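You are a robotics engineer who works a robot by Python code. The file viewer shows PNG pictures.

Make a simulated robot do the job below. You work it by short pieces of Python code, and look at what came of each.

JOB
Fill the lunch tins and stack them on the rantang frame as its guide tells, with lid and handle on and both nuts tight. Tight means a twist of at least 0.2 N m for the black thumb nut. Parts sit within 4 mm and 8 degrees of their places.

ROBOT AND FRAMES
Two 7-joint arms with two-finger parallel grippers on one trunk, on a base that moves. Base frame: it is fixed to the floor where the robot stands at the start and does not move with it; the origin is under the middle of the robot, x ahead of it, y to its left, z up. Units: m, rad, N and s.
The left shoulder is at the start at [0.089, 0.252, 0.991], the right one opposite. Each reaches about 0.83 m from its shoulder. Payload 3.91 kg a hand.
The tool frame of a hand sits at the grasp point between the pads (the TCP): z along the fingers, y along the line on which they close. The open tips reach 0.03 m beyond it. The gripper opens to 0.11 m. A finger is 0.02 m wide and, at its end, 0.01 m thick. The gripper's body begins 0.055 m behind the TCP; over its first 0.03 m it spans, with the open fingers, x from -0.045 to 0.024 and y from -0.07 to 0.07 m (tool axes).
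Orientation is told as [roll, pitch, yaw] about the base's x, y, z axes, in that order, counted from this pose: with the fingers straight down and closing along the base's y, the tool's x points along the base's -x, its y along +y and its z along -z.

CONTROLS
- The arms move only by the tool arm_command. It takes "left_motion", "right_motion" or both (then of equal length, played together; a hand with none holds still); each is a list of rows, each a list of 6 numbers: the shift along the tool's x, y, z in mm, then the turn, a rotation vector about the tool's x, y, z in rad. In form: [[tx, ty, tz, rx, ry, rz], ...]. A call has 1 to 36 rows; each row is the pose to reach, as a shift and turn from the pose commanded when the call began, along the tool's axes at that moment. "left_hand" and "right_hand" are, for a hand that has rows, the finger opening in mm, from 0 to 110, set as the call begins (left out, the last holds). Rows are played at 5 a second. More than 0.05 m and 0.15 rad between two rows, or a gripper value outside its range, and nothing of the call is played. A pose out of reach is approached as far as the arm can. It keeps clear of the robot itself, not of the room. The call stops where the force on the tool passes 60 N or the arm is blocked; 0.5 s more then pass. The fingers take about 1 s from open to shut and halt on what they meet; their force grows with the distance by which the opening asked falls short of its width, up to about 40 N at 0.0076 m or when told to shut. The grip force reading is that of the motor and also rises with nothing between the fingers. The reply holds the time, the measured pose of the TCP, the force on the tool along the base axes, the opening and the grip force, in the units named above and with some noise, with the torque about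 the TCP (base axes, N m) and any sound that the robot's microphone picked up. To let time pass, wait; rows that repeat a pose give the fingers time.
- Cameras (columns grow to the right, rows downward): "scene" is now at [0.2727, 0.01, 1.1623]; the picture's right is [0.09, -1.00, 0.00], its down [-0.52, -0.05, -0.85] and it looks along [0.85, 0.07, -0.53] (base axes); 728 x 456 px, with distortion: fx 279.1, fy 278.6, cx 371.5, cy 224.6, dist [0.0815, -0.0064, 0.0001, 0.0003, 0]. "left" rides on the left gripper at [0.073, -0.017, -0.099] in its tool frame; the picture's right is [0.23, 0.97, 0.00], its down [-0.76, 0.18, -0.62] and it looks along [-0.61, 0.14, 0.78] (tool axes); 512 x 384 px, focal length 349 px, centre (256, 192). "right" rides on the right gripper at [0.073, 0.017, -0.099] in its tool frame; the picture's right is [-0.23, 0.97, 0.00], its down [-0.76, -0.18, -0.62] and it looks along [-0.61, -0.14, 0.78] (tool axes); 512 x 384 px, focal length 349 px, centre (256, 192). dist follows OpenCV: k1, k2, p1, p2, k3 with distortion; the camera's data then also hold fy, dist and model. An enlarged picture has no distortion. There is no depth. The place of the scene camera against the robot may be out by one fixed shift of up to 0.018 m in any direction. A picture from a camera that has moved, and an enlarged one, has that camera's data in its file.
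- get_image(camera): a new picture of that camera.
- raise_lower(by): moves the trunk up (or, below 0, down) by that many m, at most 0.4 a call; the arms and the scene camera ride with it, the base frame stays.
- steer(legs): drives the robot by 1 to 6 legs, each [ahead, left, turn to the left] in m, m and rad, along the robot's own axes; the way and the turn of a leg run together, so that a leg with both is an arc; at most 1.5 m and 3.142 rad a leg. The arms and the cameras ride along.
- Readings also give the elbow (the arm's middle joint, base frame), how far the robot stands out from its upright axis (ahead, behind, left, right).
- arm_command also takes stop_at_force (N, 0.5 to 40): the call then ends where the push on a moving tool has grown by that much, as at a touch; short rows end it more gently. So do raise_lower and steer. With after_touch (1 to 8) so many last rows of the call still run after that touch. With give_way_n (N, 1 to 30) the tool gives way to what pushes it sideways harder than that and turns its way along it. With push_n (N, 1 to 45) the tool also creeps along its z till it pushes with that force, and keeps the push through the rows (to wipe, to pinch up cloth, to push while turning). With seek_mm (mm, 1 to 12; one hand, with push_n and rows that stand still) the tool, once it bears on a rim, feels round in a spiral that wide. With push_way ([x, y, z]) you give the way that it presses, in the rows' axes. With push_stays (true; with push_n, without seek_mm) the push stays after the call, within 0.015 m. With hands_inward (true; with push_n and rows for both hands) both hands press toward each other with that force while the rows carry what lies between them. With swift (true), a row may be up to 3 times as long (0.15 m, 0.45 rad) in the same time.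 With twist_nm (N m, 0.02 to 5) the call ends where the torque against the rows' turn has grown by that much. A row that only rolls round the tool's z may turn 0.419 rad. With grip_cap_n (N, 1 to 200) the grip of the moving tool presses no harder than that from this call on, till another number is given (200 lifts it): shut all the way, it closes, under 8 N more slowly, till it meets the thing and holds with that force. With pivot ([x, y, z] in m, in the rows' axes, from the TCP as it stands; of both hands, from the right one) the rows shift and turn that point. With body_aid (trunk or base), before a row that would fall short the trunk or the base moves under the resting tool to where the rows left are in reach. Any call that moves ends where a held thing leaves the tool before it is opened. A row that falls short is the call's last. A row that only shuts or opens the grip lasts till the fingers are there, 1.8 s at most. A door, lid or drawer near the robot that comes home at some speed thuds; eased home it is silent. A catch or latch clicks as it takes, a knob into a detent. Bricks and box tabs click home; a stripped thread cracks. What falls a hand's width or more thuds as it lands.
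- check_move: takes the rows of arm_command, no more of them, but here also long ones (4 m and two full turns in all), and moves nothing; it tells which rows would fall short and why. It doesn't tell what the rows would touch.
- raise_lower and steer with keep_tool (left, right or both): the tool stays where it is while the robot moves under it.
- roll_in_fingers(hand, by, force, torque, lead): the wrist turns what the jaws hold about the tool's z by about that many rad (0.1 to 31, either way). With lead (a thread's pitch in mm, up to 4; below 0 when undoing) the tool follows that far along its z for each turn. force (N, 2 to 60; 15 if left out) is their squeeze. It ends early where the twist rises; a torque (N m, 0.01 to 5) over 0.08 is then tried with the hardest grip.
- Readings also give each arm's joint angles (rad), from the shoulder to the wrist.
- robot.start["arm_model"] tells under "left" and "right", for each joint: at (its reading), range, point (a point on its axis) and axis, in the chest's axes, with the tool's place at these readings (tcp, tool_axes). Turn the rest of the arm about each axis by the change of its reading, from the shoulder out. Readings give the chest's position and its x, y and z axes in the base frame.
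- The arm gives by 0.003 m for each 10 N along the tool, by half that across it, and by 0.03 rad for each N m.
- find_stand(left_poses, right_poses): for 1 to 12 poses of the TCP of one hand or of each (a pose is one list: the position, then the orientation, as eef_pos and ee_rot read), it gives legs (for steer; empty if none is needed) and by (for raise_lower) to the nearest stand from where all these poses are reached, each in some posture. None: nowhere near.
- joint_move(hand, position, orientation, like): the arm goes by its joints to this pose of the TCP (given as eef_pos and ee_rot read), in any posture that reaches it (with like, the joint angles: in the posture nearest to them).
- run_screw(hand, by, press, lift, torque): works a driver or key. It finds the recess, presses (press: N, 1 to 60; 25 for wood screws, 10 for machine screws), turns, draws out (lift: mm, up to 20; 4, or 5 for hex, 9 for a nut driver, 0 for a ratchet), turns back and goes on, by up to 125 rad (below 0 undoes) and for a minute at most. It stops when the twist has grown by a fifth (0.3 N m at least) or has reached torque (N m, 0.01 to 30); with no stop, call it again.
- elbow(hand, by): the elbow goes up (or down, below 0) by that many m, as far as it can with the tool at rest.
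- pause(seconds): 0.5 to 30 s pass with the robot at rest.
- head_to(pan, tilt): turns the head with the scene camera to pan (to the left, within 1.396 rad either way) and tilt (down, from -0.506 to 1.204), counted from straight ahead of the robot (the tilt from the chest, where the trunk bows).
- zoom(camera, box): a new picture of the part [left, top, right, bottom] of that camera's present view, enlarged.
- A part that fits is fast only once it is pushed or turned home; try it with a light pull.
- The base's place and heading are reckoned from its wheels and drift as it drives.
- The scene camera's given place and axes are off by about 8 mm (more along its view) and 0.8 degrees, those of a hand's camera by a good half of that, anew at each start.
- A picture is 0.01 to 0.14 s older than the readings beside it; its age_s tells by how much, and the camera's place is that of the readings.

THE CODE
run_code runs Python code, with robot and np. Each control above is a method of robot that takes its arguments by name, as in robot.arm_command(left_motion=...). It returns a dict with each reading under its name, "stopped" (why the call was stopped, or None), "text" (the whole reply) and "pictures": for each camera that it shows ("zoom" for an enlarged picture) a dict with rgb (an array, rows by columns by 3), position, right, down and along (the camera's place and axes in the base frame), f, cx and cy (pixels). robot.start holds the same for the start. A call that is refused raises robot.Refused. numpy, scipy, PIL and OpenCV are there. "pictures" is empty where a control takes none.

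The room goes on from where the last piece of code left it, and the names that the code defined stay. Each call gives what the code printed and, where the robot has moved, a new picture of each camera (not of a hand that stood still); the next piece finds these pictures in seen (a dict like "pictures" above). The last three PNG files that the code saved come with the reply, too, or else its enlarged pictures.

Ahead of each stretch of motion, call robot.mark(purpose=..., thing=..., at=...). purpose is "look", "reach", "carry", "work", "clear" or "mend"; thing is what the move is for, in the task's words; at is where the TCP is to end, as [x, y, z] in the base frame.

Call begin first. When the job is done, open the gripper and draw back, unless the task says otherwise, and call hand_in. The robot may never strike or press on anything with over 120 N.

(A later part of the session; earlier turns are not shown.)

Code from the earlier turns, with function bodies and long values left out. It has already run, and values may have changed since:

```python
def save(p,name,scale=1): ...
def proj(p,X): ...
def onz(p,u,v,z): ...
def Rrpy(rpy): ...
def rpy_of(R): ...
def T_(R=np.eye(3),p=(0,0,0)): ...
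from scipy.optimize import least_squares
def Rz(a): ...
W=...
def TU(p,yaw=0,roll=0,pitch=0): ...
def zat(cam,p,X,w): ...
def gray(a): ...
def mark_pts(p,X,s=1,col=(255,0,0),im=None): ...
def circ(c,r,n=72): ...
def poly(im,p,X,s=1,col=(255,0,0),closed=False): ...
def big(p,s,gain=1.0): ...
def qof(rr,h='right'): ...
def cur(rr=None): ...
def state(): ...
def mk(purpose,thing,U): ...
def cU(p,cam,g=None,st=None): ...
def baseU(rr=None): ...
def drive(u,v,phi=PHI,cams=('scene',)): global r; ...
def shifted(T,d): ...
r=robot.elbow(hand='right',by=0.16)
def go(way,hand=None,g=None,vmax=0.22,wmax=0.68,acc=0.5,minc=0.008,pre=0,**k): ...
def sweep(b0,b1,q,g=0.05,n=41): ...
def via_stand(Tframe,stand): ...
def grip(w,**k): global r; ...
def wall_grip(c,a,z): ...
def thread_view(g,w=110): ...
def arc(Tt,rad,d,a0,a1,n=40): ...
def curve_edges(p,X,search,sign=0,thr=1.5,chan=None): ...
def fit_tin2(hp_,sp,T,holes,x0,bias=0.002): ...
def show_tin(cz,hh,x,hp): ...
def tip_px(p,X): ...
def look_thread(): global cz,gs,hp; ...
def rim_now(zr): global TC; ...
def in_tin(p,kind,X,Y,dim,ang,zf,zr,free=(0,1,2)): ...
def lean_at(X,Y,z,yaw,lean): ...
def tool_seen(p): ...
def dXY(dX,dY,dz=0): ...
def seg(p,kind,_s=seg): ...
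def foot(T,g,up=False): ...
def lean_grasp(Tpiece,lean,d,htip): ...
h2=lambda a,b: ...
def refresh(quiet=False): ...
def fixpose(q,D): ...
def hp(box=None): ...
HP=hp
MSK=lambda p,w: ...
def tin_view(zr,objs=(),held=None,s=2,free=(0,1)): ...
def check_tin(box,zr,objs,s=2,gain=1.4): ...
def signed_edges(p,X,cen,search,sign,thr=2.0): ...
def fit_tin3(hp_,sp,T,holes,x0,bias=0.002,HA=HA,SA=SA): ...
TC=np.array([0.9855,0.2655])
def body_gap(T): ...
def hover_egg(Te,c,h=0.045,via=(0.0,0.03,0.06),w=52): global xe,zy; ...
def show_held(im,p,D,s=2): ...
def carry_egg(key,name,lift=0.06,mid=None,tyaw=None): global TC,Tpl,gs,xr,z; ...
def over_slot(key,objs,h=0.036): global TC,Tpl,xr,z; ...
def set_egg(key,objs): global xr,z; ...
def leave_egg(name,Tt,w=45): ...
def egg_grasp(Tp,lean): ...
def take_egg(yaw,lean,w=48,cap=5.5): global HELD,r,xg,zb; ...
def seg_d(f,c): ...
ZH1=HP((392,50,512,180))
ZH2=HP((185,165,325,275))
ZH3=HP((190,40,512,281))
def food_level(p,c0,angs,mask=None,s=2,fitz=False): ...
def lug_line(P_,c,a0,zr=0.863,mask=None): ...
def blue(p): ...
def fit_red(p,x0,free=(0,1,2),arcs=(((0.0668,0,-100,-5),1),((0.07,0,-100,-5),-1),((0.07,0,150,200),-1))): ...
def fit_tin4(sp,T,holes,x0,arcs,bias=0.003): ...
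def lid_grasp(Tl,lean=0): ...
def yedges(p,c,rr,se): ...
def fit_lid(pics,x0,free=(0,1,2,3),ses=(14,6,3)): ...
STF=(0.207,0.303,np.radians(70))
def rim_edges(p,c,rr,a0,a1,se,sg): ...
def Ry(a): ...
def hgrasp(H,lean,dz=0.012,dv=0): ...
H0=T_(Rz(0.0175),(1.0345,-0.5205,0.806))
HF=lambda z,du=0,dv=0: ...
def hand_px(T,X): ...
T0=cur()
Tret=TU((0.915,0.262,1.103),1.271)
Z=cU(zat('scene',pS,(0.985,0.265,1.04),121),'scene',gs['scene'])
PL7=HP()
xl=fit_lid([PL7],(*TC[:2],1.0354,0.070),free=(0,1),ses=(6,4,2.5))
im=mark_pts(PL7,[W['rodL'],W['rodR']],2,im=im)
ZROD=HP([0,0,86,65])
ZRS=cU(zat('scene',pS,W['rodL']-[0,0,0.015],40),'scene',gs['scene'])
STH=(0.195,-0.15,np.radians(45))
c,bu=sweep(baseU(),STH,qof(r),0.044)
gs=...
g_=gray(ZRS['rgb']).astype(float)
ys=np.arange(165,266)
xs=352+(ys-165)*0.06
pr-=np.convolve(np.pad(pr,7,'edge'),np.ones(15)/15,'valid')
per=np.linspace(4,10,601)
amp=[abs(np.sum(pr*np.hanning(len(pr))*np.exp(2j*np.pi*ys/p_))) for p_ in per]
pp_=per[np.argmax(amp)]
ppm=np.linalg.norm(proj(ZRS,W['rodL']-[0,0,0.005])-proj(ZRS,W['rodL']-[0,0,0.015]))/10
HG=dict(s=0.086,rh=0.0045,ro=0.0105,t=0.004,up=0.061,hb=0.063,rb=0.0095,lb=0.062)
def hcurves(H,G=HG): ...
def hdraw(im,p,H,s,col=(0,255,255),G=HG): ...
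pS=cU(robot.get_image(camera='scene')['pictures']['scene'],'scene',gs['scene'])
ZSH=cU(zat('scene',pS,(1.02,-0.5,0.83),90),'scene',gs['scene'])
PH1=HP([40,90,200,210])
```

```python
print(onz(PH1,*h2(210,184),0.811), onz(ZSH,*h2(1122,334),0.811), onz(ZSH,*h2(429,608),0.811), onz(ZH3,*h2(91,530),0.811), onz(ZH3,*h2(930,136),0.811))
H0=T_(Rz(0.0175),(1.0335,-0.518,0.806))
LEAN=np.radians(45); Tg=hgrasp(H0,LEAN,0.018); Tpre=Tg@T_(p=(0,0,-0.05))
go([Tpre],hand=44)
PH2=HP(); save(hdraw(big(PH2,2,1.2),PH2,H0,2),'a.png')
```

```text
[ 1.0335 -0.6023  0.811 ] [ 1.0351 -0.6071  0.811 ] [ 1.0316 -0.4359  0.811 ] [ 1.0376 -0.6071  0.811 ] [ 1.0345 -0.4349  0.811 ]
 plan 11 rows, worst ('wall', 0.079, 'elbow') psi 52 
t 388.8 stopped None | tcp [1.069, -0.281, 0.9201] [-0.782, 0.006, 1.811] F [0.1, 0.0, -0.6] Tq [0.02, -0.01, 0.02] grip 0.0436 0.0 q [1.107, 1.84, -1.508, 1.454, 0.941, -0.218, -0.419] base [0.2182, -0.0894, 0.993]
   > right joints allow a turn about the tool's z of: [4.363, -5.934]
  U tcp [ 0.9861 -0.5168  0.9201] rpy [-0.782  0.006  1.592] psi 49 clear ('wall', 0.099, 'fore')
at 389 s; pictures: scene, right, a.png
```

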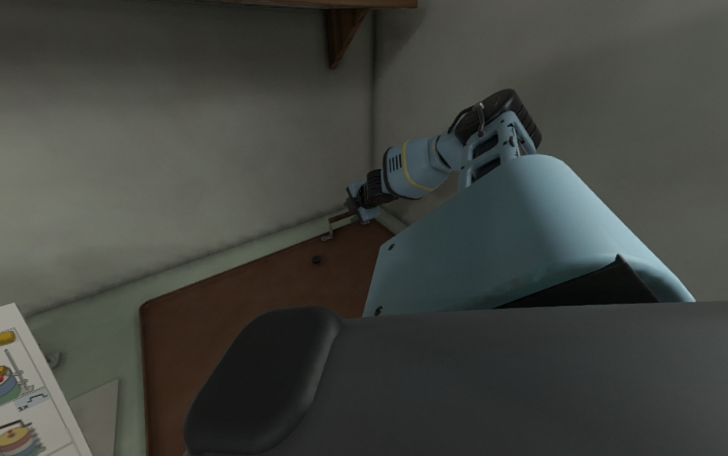

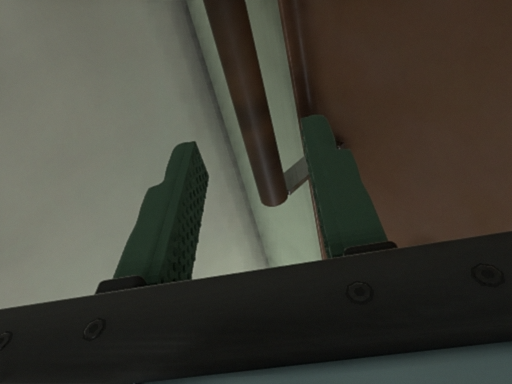

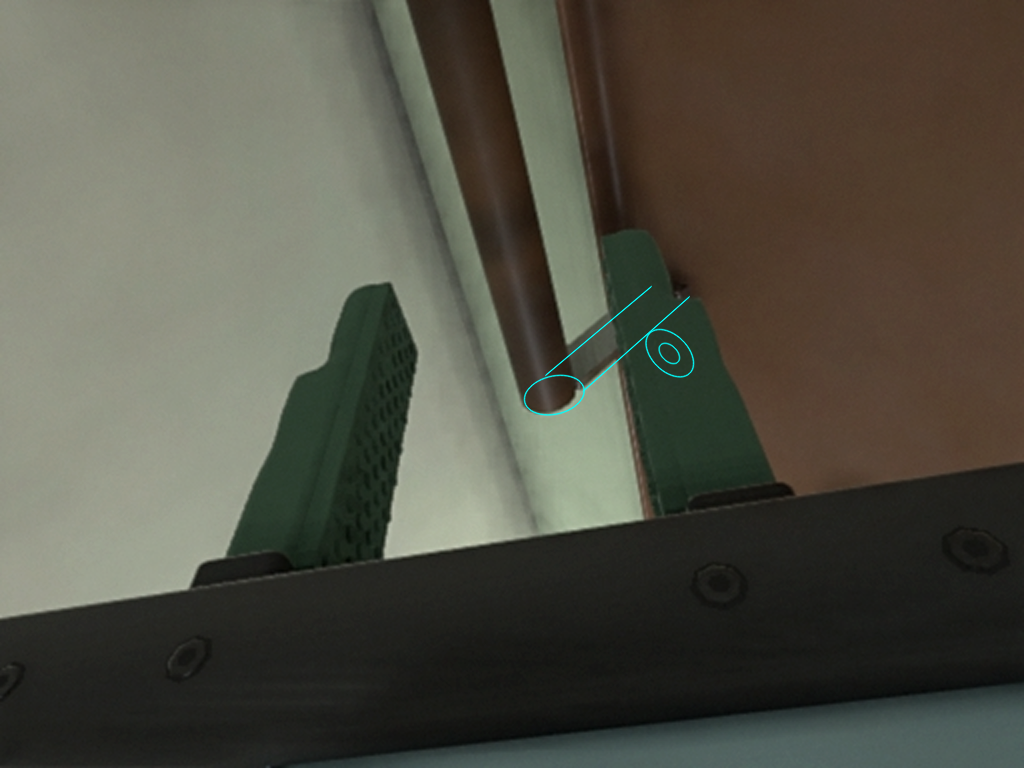

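```python
def bar_sil(p,H,G,y0,y1,n=30):
    o=(np.linalg.inv(H)@np.r_[p['position'],1])[:3]; d=np.array([o[0],o[2]-G['hb']]); D=np.linalg.norm(d); a0=np.arctan2(d[1],d[0]); b=np.arccos(G['rb']/D); ys=np.linspace(y0,y1,n); out=[]
    for s in(1,-1):
        X=np.c_[0*ys+G['rb']*np.cos(a0+s*b),ys,0*ys+G['hb']+G['rb']*np.sin(a0+s*b)]; out.append(X@H[:3,:3].T+H[:3,3])
    return out
def sil_edges(p,H,G,y0,y1,se):
    E=[]; S=bar_sil(p,H,G,y0,y1)
    for k in(0,1):
        cen=(S[0][15]+S[1][15])/2
        E.append(signed_edges(p,S[k],cen,se,1,2))
    return E
def sil_res(p,H,G,y0,y1,E):
    S=bar_sil(p,H,G,y0,y1); k=np.linalg.norm(H[:3,3]+[0,0,.06]-p['position'])/p['f']*1000
    return np.array([(proj(p,S[j][i])-q)@n*k for j in(0,1) for i,q,n in E[j]])
ZB1=HP([170,0,330,120]); ZB2=HP([210,110,340,208])
save(np.hstack([big(ZB1,1.4,2),big(ZB2,1.4,2)]),'c.png')
Hx=lambda x:T_(Rz(x[3]),x[:3])
x=np.array([1.0335,-0.518,0.806,0.0175]); G=dict(HG,rb=0.009,t=0.005)
views=[(ZB1,-0.035,0.0),(ZB2,0.01,0.045),(PH1,-0.05,0.0)]
for se in(25,10,5):
    E=[sil_edges(p,Hx(x),G,a,b,se) for p,a,b in views]
    def f(y):
        z=x.copy(); z[[0,3]]=y[:2]; G2=dict(G,rb=y[2],hb=y[3])
        return np.concatenate([sil_res(p,Hx(z),G2,a,b,e) for (p,a,b),e in zip(views,E)])
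    s=least_squares(f,[x[0],x[3],G['rb'],G['hb']],loss='cauchy',f_scale=0.3,x_scale=[.001,.01,.001,.001]); x[[0,3]]=s.x[:2]; G['rb'],G['hb']=s.x[2:]
    print(s.x.round(4),np.median(np.abs(s.fun)).round(2),[[len(k) for k in e] for e in E])
im=hdraw(big(PH2,2,1.8),PH2,Hx(x),2,G=G)
for X in bar_sil(PH2,Hx(x),G,-0.06,0.06): poly(im,PH2,X,2,(255,0,0))
save(im,'a.png')
im=hdraw(big(PH1,2,1.6),PH1,Hx(x),2,G=G)
for X in bar_sil(PH1,Hx(x),G,-0.06,0.06): poly(im,PH1,X,2,(255,0,0))
save(im,'b.png')
```

```text
[1.0256 0.0272 0.0083 0.072 ] 0.09 [[30, 30], [30, 30], [30, 30]]
[1.0258 0.0278 0.0083 0.0718] 0.1 [[30, 28], [30, 30], [30, 30]]
[1.0258 0.0277 0.0084 0.0717] 0.1 [[30, 28], [30, 30], [30, 30]]
at 389 s; pictures: c.png, a.png, b.png
```

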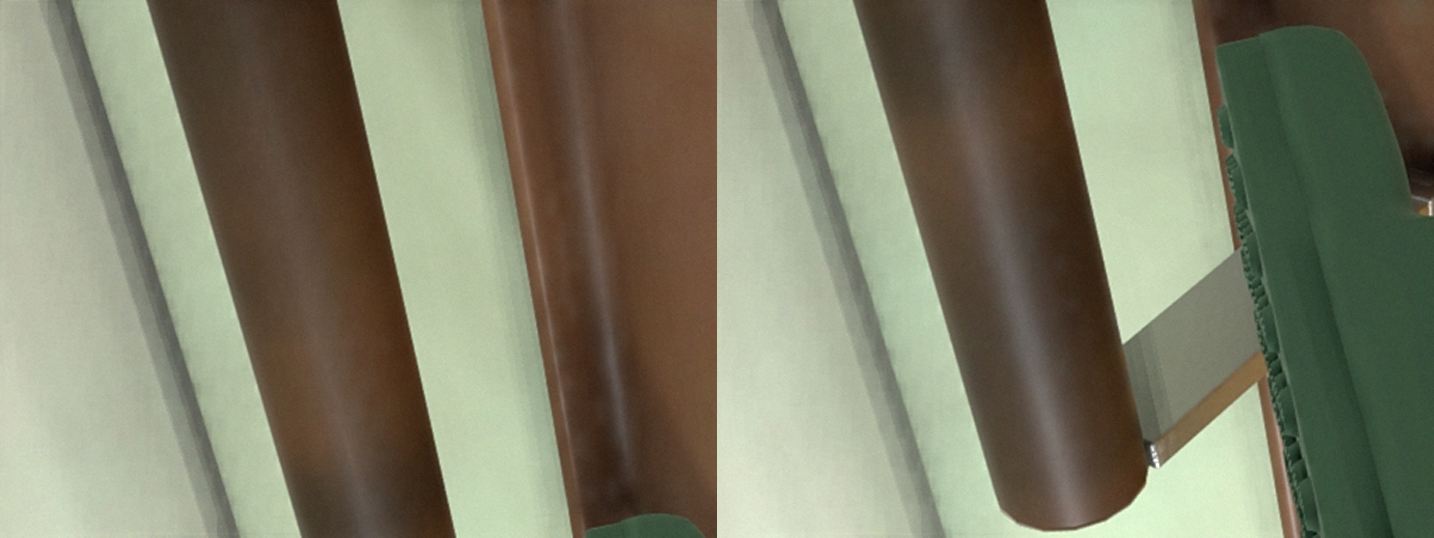

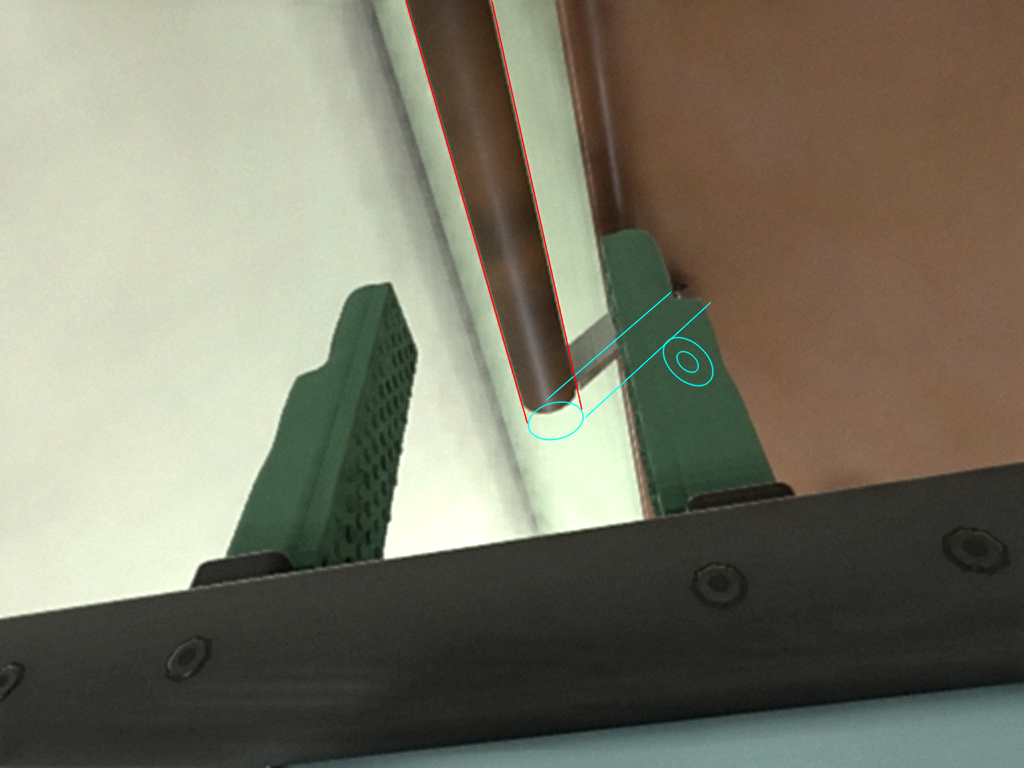

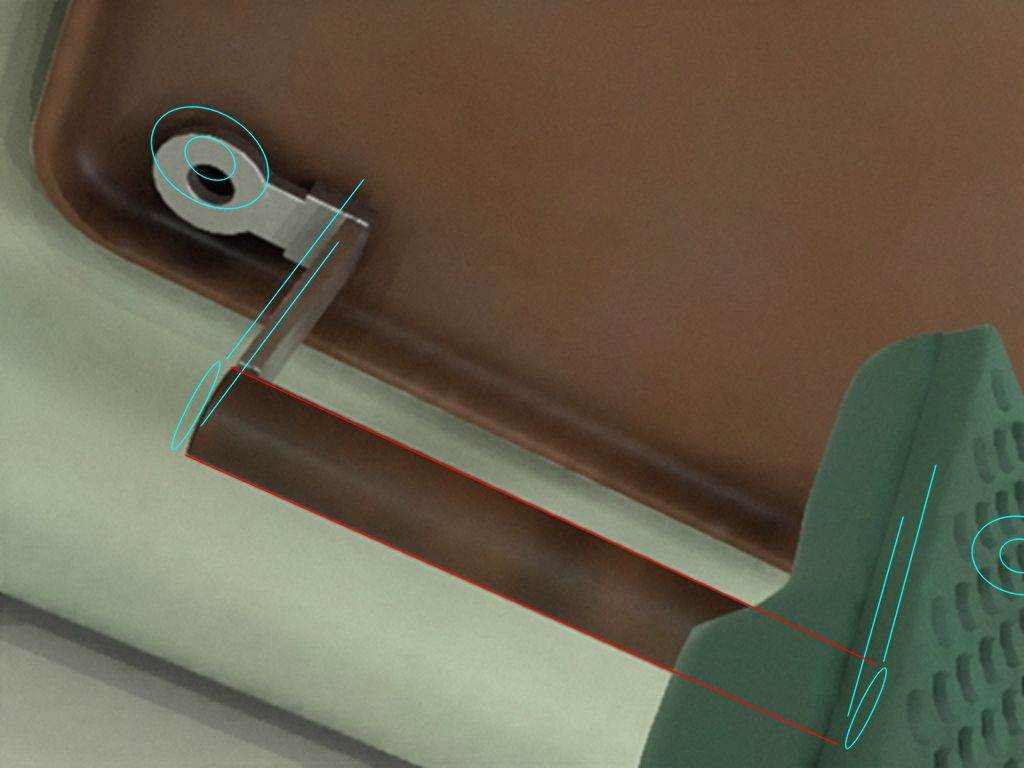

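```python
def ring_curve(H,G,s,rr,a0,a1,n=40):
    t=np.radians(np.linspace(a0,a1,n)); X=np.c_[rr*np.sin(t),s*(G['s']+rr*np.cos(t)),0*t+G['t']]; return X@H[:3,:3].T+H[:3,3]
def ring_edges(p,H,G,s,se):
    c=(H@[0,s*G['s'],G['t'],1])[:3]
    return [signed_edges(p,ring_curve(H,G,s,G['rh'],0,351),c,se,1,3),signed_edges(p,ring_curve(H,G,s,G['ro'],-125,125),c,se,-1,3)]
def ring_res(p,H,G,s,E):
    k=np.linalg.norm((H@[0,s*G['s'],0,1])[:3]-p['position'])/p['f']*1000
    Cs=[proj(p,ring_curve(H,G,s,G['rh'],0,351)),proj(p,ring_curve(H,G,s,G['ro'],-125,125))]
    return np.array([(Cs[j][i]-q)@n*k for j in(0,1) for i,q,n in E[j]])
G=dict(HG,rb=0.009,t=0.005,rh=0.0042,ro=0.0102,s=0.0862)
groups={'old':[1.0360,-0.521,0.806,0.0175],'scene':[1.0334,-0.5215,0.806,0.02],'h1':[1.032,-0.5162,0.806,0.02],'h2':[1.0335,-0.518,0.806,0.025]}
RO=[('old',ZH1,1),('old',ZH2,-1),('scene',ZSH,1),('scene',ZSH,-1),('h1',PH1,-1)]
SO=[('old',ZH3,0.0,0.05),('old',ZH3,-0.055,-0.025),('scene',ZSH,-0.05,0.05),('h1',PH1,-0.05,0.0),('h2',ZB1,-0.035,0.0),('h2',ZB2,0.01,0.045)]
gk=list(groups); pk=['rb','hb','rh','ro','s']
y=np.r_[np.concatenate([groups[k] for k in gk]),[G[k] for k in pk]]
def unpack(y): return {k:Hx(y[4*i:4*i+4]) for i,k in enumerate(gk)},dict(G,**dict(zip(pk,y[16:])))
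for se in (1.6,0.9,0.5):
    Hs,G2=unpack(y); px=lambda p,H:se*1e-3*p['f']/np.linalg.norm(H[:3,3]-p['position'])
    ER=[ring_edges(p,Hs[k],G2,s,max(2,px(p,Hs[k]))) for k,p,s in RO]; ES=[sil_edges(p,Hs[k],G2,a,b,max(2,2*px(p,Hs[k]))) for k,p,a,b in SO]
    def f(y):
        Hs,G2=unpack(y); Y=y[:16].reshape(4,4)
        pri=np.r_[((Y[:,:2]-Y[:,:2].mean(0))/0.002).ravel(),(Y[:,2]-0.806)/0.001,(Y[:,3]-Y[:,3].mean())/0.004,(G2['s']-0.0862)/0.0003]*0.7
        return np.concatenate([ring_res(p,Hs[k],G2,s,e) for (k,p,s),e in zip(RO,ER)]+[sil_res(p,Hs[k],G2,a,b,e) for (k,p,a,b),e in zip(SO,ES)]+[pri])
    s=least_squares(f,y,loss='soft_l1',f_scale=0.3,x_scale=np.r_[[.001,.001,.001,.01]*4,[.001]*5]); y=s.x
    print(np.median(np.abs(s.fun)).round(3))
print(y[:16].reshape(4,4).round(4),dict(zip(pk,y[16:].round(5))))
Hs,G2=unpack(y)
save(np.vstack([np.hstack([hdraw(big(ZH1,1.4,1.3),ZH1,Hs['old'],1.4,G=G2),hdraw(big(ZH2,1.4,1.3),ZH2,Hs['old'],1.4,G=G2)]),np.hstack([hdraw(big(PH1,1.4,1.3),PH1,Hs['h1'],1.4,G=G2),hdraw(big(ZB2,1.4,1.8),ZB2,Hs['h2'],1.4,G=G2)])]),'a.png')
save(hdraw(big(ZSH,2,2),ZSH,Hs['scene'],2,G=G2),'b.png')
```

```text
0.083
0.073
0.07
[[ 1.0364 -0.5211  0.8062  0.0233]
 [ 1.0342 -0.5221  0.806   0.0244]
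 [ 1.0319 -0.5162  0.8057  0.0221]
 [ 1.0336 -0.5201  0.8065  0.0281]] {'rb': np.float64(0.00879), 'hb': np.float64(0.06492), 'rh': np.float64(0.00429), 'ro': np.float64(0.01052), 's': np.float64(0.08602)}
at 389 s; pictures: a.png, b.png
```

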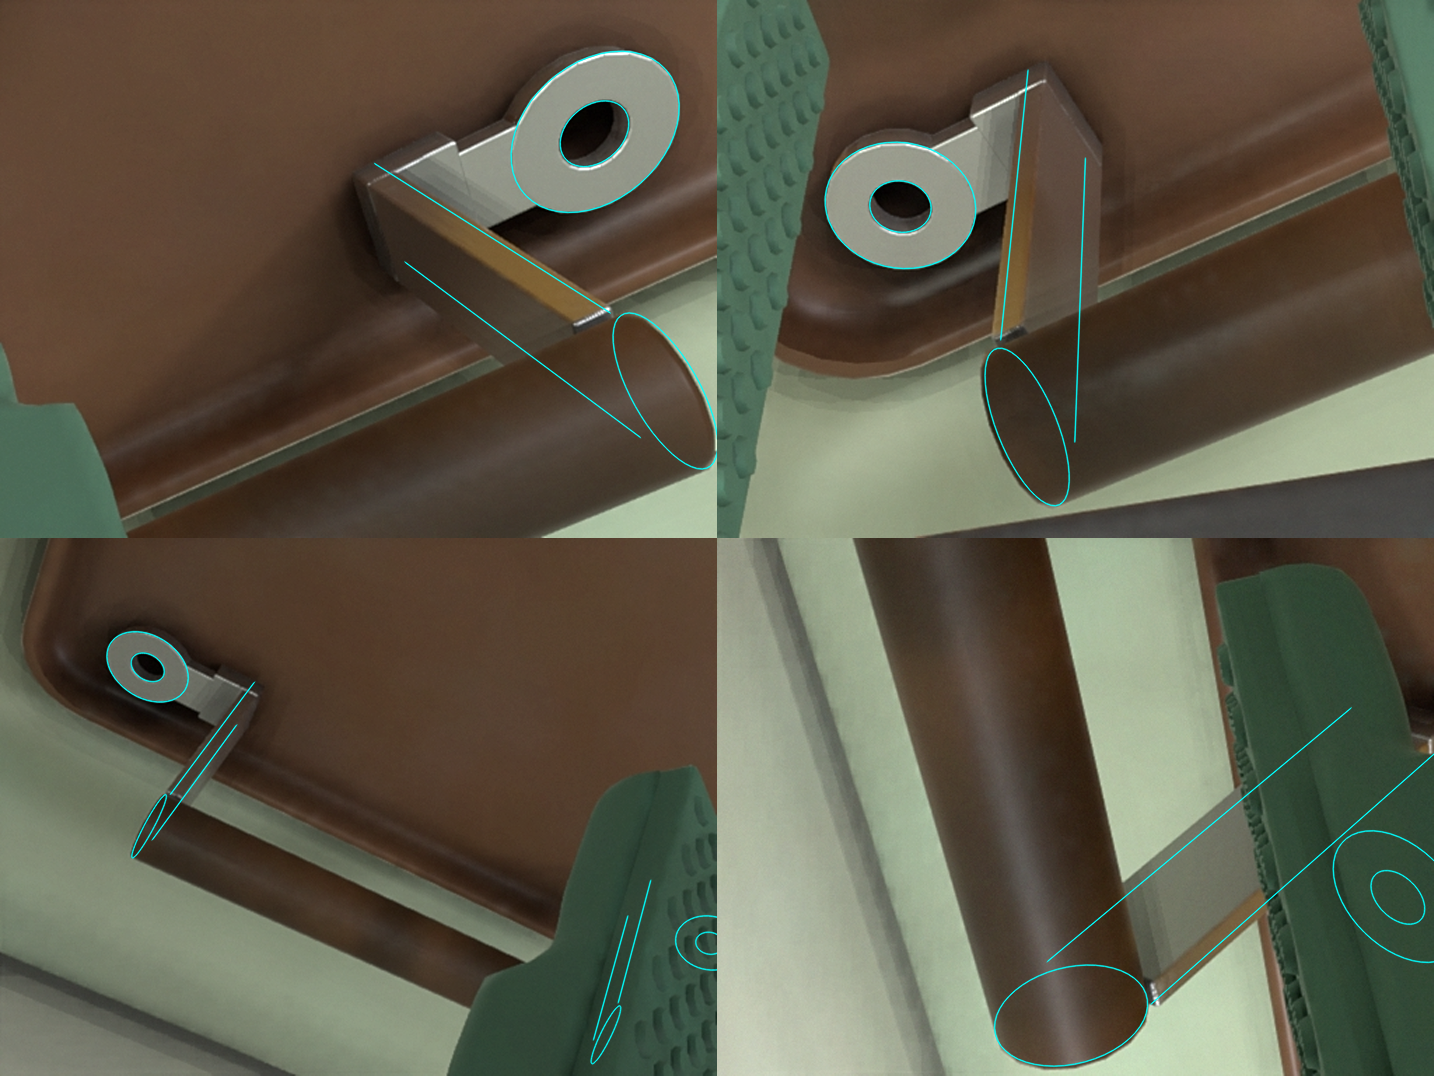

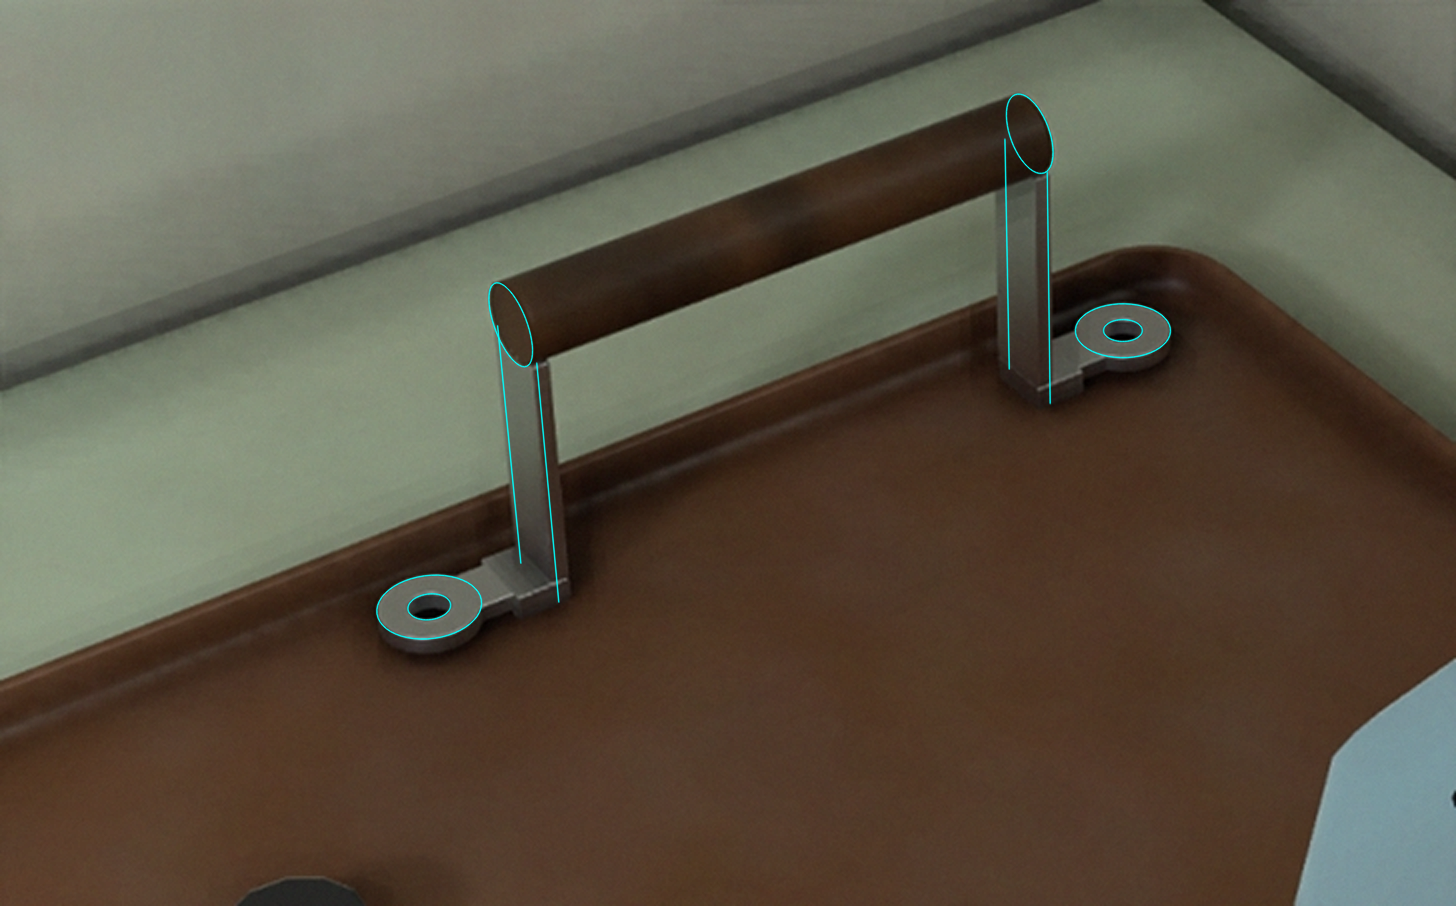

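```python
HG=dict(G2); HG['up']=0.0615
def hgrasp(H,lean,dz=0.018,dv=0): return H@T_(p=(0,dv,HG['hb']))@T_(Ry(-lean)@Rrpy([0,0,np.pi/2]))@T_(p=(0,0,-dz))
H0=T_(Rz(0.026),Hs['h2'][:3,3]); Tg=hgrasp(H0,LEAN,0.018)@T_(p=(0,-0.0008,0))
print((np.linalg.inv(cur())@Tg)[:3,3])
go([Tg@T_(p=(0,0,-0.025)),Tg],vmax=0.1)
PH3=HP(); im=hdraw(big(PH3,2,1.8),PH3,H0,2,G=HG)
for X in bar_sil(PH3,H0,HG,-0.04,0.06): poly(im,PH3,X,2,(255,0,0))
save(im,'a.png'); print((np.linalg.inv(cur())@H0@[0,0,HG['hb'],1])[:3])
```

```text
[ 0.0041 -0.0001  0.05  ]
 plan 4 rows, worst ('wall', 0.082, 'hand') psi 46 
t 390.0 stopped None | tcp [1.106, -0.278, 0.884] [-0.786, -0.003, 1.81] F [0.6, -0.4, 0.1] Tq [0.03, 0.0, 0.01] grip 0.0436 0.0 q [0.925, 1.677, -1.384, 1.206, 1.258, -0.126, -0.709] base [0.2182, -0.0895, 0.993]
   > right joints allow a turn about the tool's z of: [3.84, -5.934]
  U tcp [ 1.0229 -0.522   0.884 ] rpy [-0.786 -0.003  1.591] psi 47 clear ('wall', 0.081, 'hand')
[-0.0016  0.0013  0.0165]
at 390 s; pictures: scene, right, a.png
```

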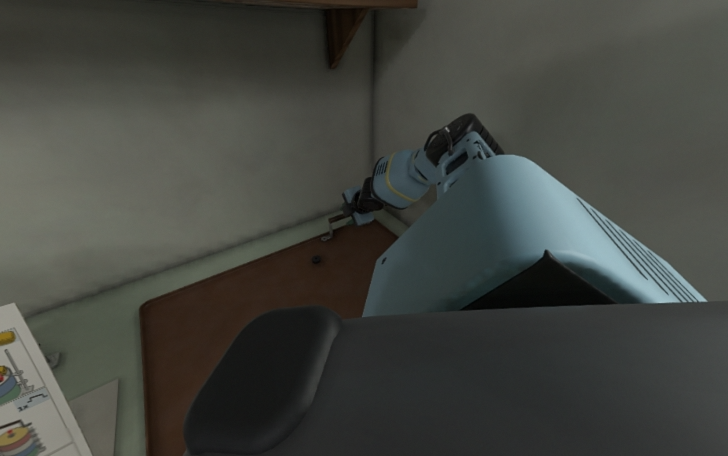

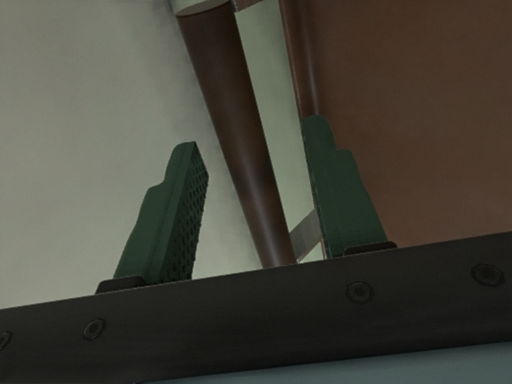

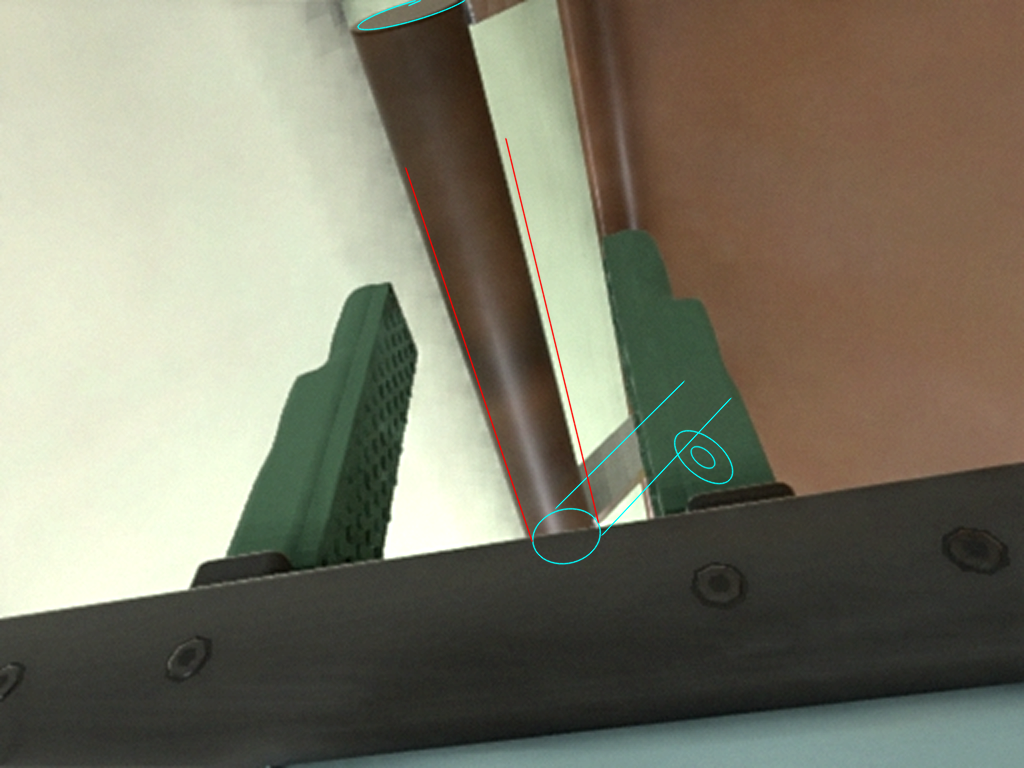

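```python
grip(0,grip_cap_n=200); state()
PH4=HP(); ZF4=HP([300,190,386,255]); 
im=hdraw(big(PH4,2,1.8),PH4,H0,2,G=HG); save(im,'a.png'); save(hdraw(big(ZF4,2,1.6),ZF4,H0,2,G=HG),'b.png')
```

```text
t 390.8 stopped None | tcp [1.1061, -0.2781, 0.8845] [-0.789, -0.002, 1.81] F [0.3, -0.3, 0.0] Tq [0.02, 0.02, 0.01] grip 0.0167 40.0 q [0.925, 1.679, -1.386, 1.206, 1.255, -0.127, -0.707] base [0.2182, -0.0894, 0.993]
   > right joints allow a turn about the tool's z of: [3.84, -5.934]
  U tcp [ 1.0229 -0.5221  0.8845] rpy [-0.789 -0.002  1.591] psi 46 clear ('wall', 0.091, 'hand')
at 391 s; pictures: scene, right, a.png, b.png
```

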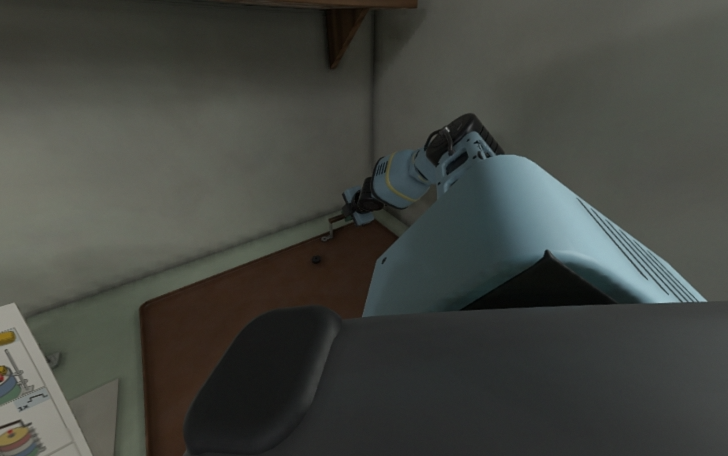

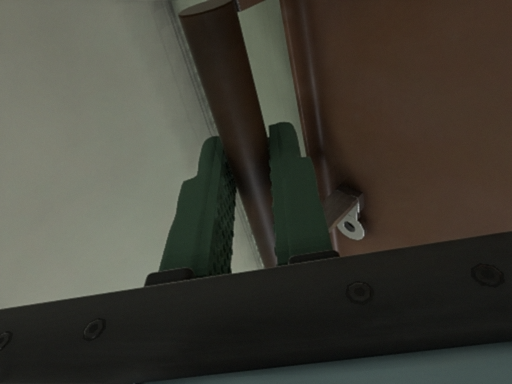

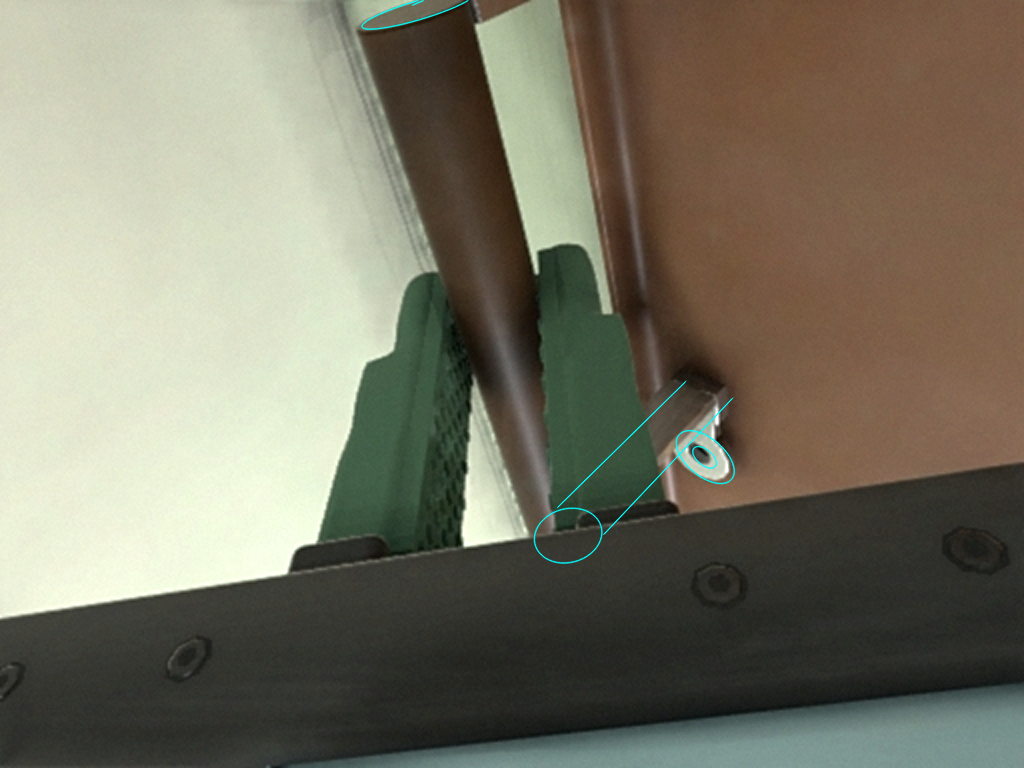

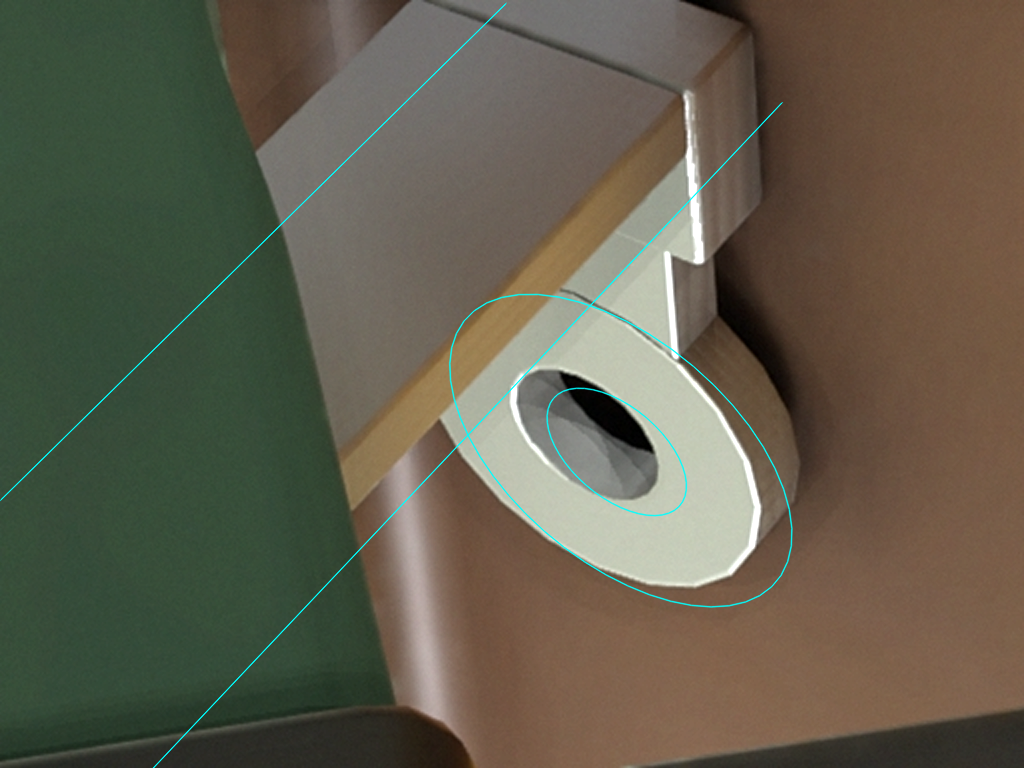

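```python
HELDH=np.linalg.inv(cur())@shifted(H0,[0.001,-0.002,0])
def tool_for(H): return H@np.linalg.inv(HELDH)
Tf=tool_for(HF(1.074,-0.008)); Tv=via_stand(Tf,STF); print(Tv[:3,3],rpy_of(Tv[:3,:3]))
mk('carry','handle',tool_for(HF(1.0354)))
go([shifted(cur(),[-0.004,0,0.04]),Tv],vmax=0.2)
ZF5=HP([300,190,386,255]); PH5=HP(); Hc=cur()@HELDH
save(hdraw(big(ZF5,2,1.3),ZF5,Hc,2,G=HG),'b.png'); save(hdraw(big(PH5,2,1.3),PH5,Hc,2,G=HG),'a.png')
sweep(baseU(),STF,qof(r),0.017)
```

```text
[ 0.865  -0.5075  1.152 ] [-0.789  -0.002   1.0911]
 plan 10 rows, worst ('wall', 0.086, 'elbow') psi 60 
t 393.3 stopped None | tcp [0.9471, -0.2974, 1.1494] [-0.79, -0.005, 1.314] F [-0.2, -0.1, -0.7] Tq [0.01, 0.01, -0.01] grip 0.0167 40.1 q [1.086, 2.402, -1.038, 2.07, 1.21, -0.923, -0.14] base [0.2182, -0.0895, 0.993]
   > right joints allow a turn about the tool's z of: [3.491, -2.967]
  U tcp [ 0.8636 -0.5063  1.1494] rpy [-0.79  -0.005  1.095] psi 59 clear ('wall', 0.089, 'elbow')
 sweep worst ('rodR', 0.051, 'hand') [0.97  0.171 1.147] max base u 0.228 tool end [0.964 0.269 1.147]
at 393 s; pictures: scene, right, b.png, a.png
```

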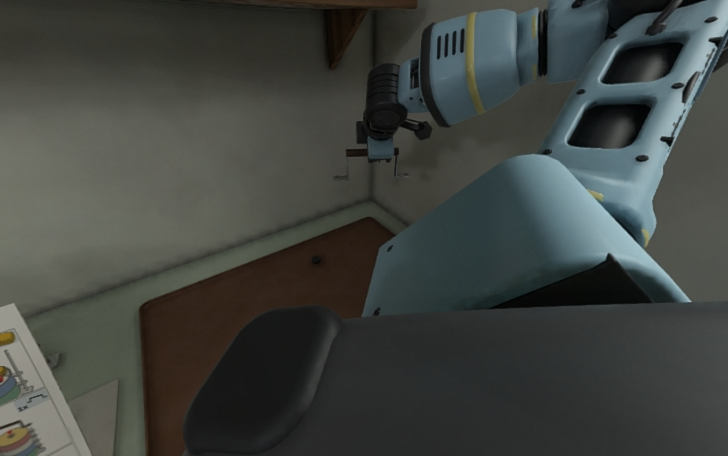

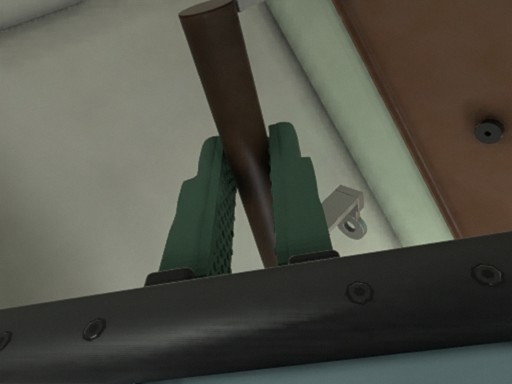

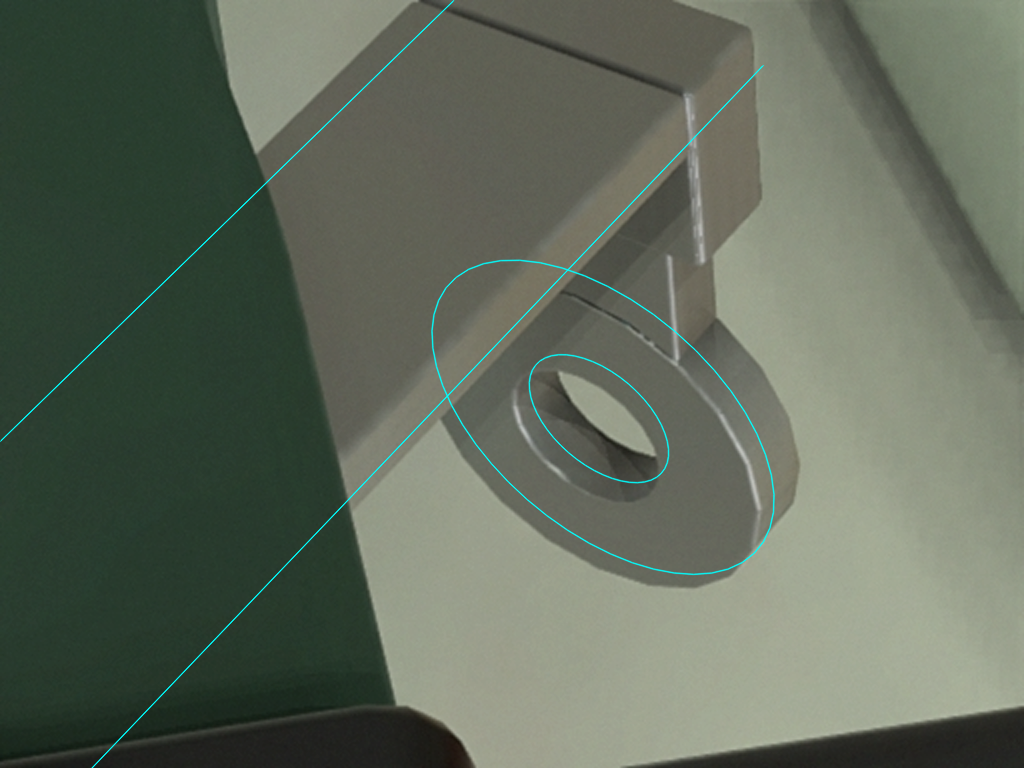

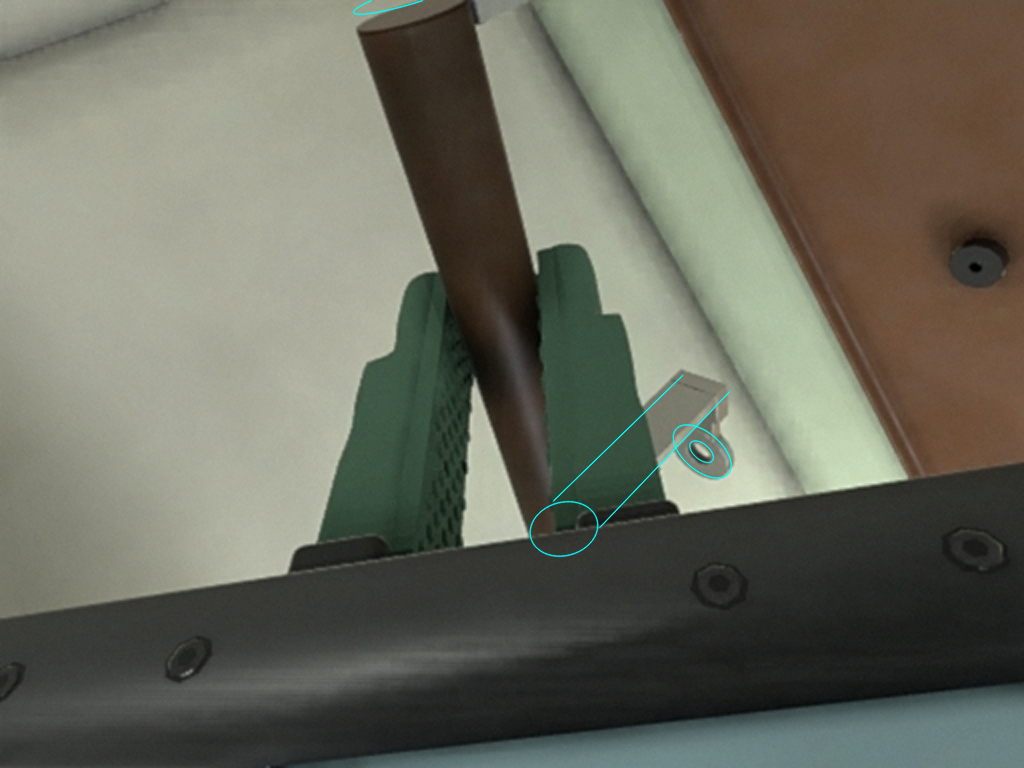

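```python
ZN5=HP([446,100,512,165])
gs=drive(0.205,0.300,np.radians(70))
pS=cU(robot.get_image(camera='scene')['pictures']['scene'],'scene',gs['scene'])
Hc=cur()@HELDH; print(Hc[:3,3],rpy_of(Hc[:3,:3]@Rrpy([0,0,0])))
Z=cU(zat('scene',pS,(0.985,0.265,1.09),121),'scene',gs['scene'])
im=hdraw(big(Z,2,1.5),Z,Hc,2,G=HG); mark_pts(Z,[W['rodL'],W['rodR']],2,im=im); save(im,'a.png')
ZF6=HP([300,150,428,246]); im=hdraw(big(ZF6,2,1.3),ZF6,Hc,2,G=HG); mark_pts(ZF6,[W['rodL']],2,im=im); save(im,'b.png')
```

```text
leg [0.3811 0.2367 0.448 ]
t 396.6 stopped None | tcp [0.8773, 0.4739, 1.1498] [-0.792, -0.006, 1.76] F [0.1, -0.4, -1.0] Tq [0.02, -0.03, 0.02] grip 0.0167 40.0 q [1.084, 2.4, -1.038, 2.068, 1.21, -0.922, -0.14] base [0.1299, 0.3399, 1.446]
scene S141 card matches 46
rms 0.47 n 46 bad []
('st', 36) [  4.5 -13.3  82.1] +- [1.1 1.1 1.5]
  base [0.2007 0.2898 1.2281]
  U tcp [0.9594 0.259  1.1498] rpy [-0.792 -0.006  1.542] psi 59 clear ('shelf', 0.08, 'fore')
[0.9713 0.2587 1.0719] [ 0.004  -0.003  -0.0226]
at 397 s; pictures: scene, right, left, a.png, b.png
```

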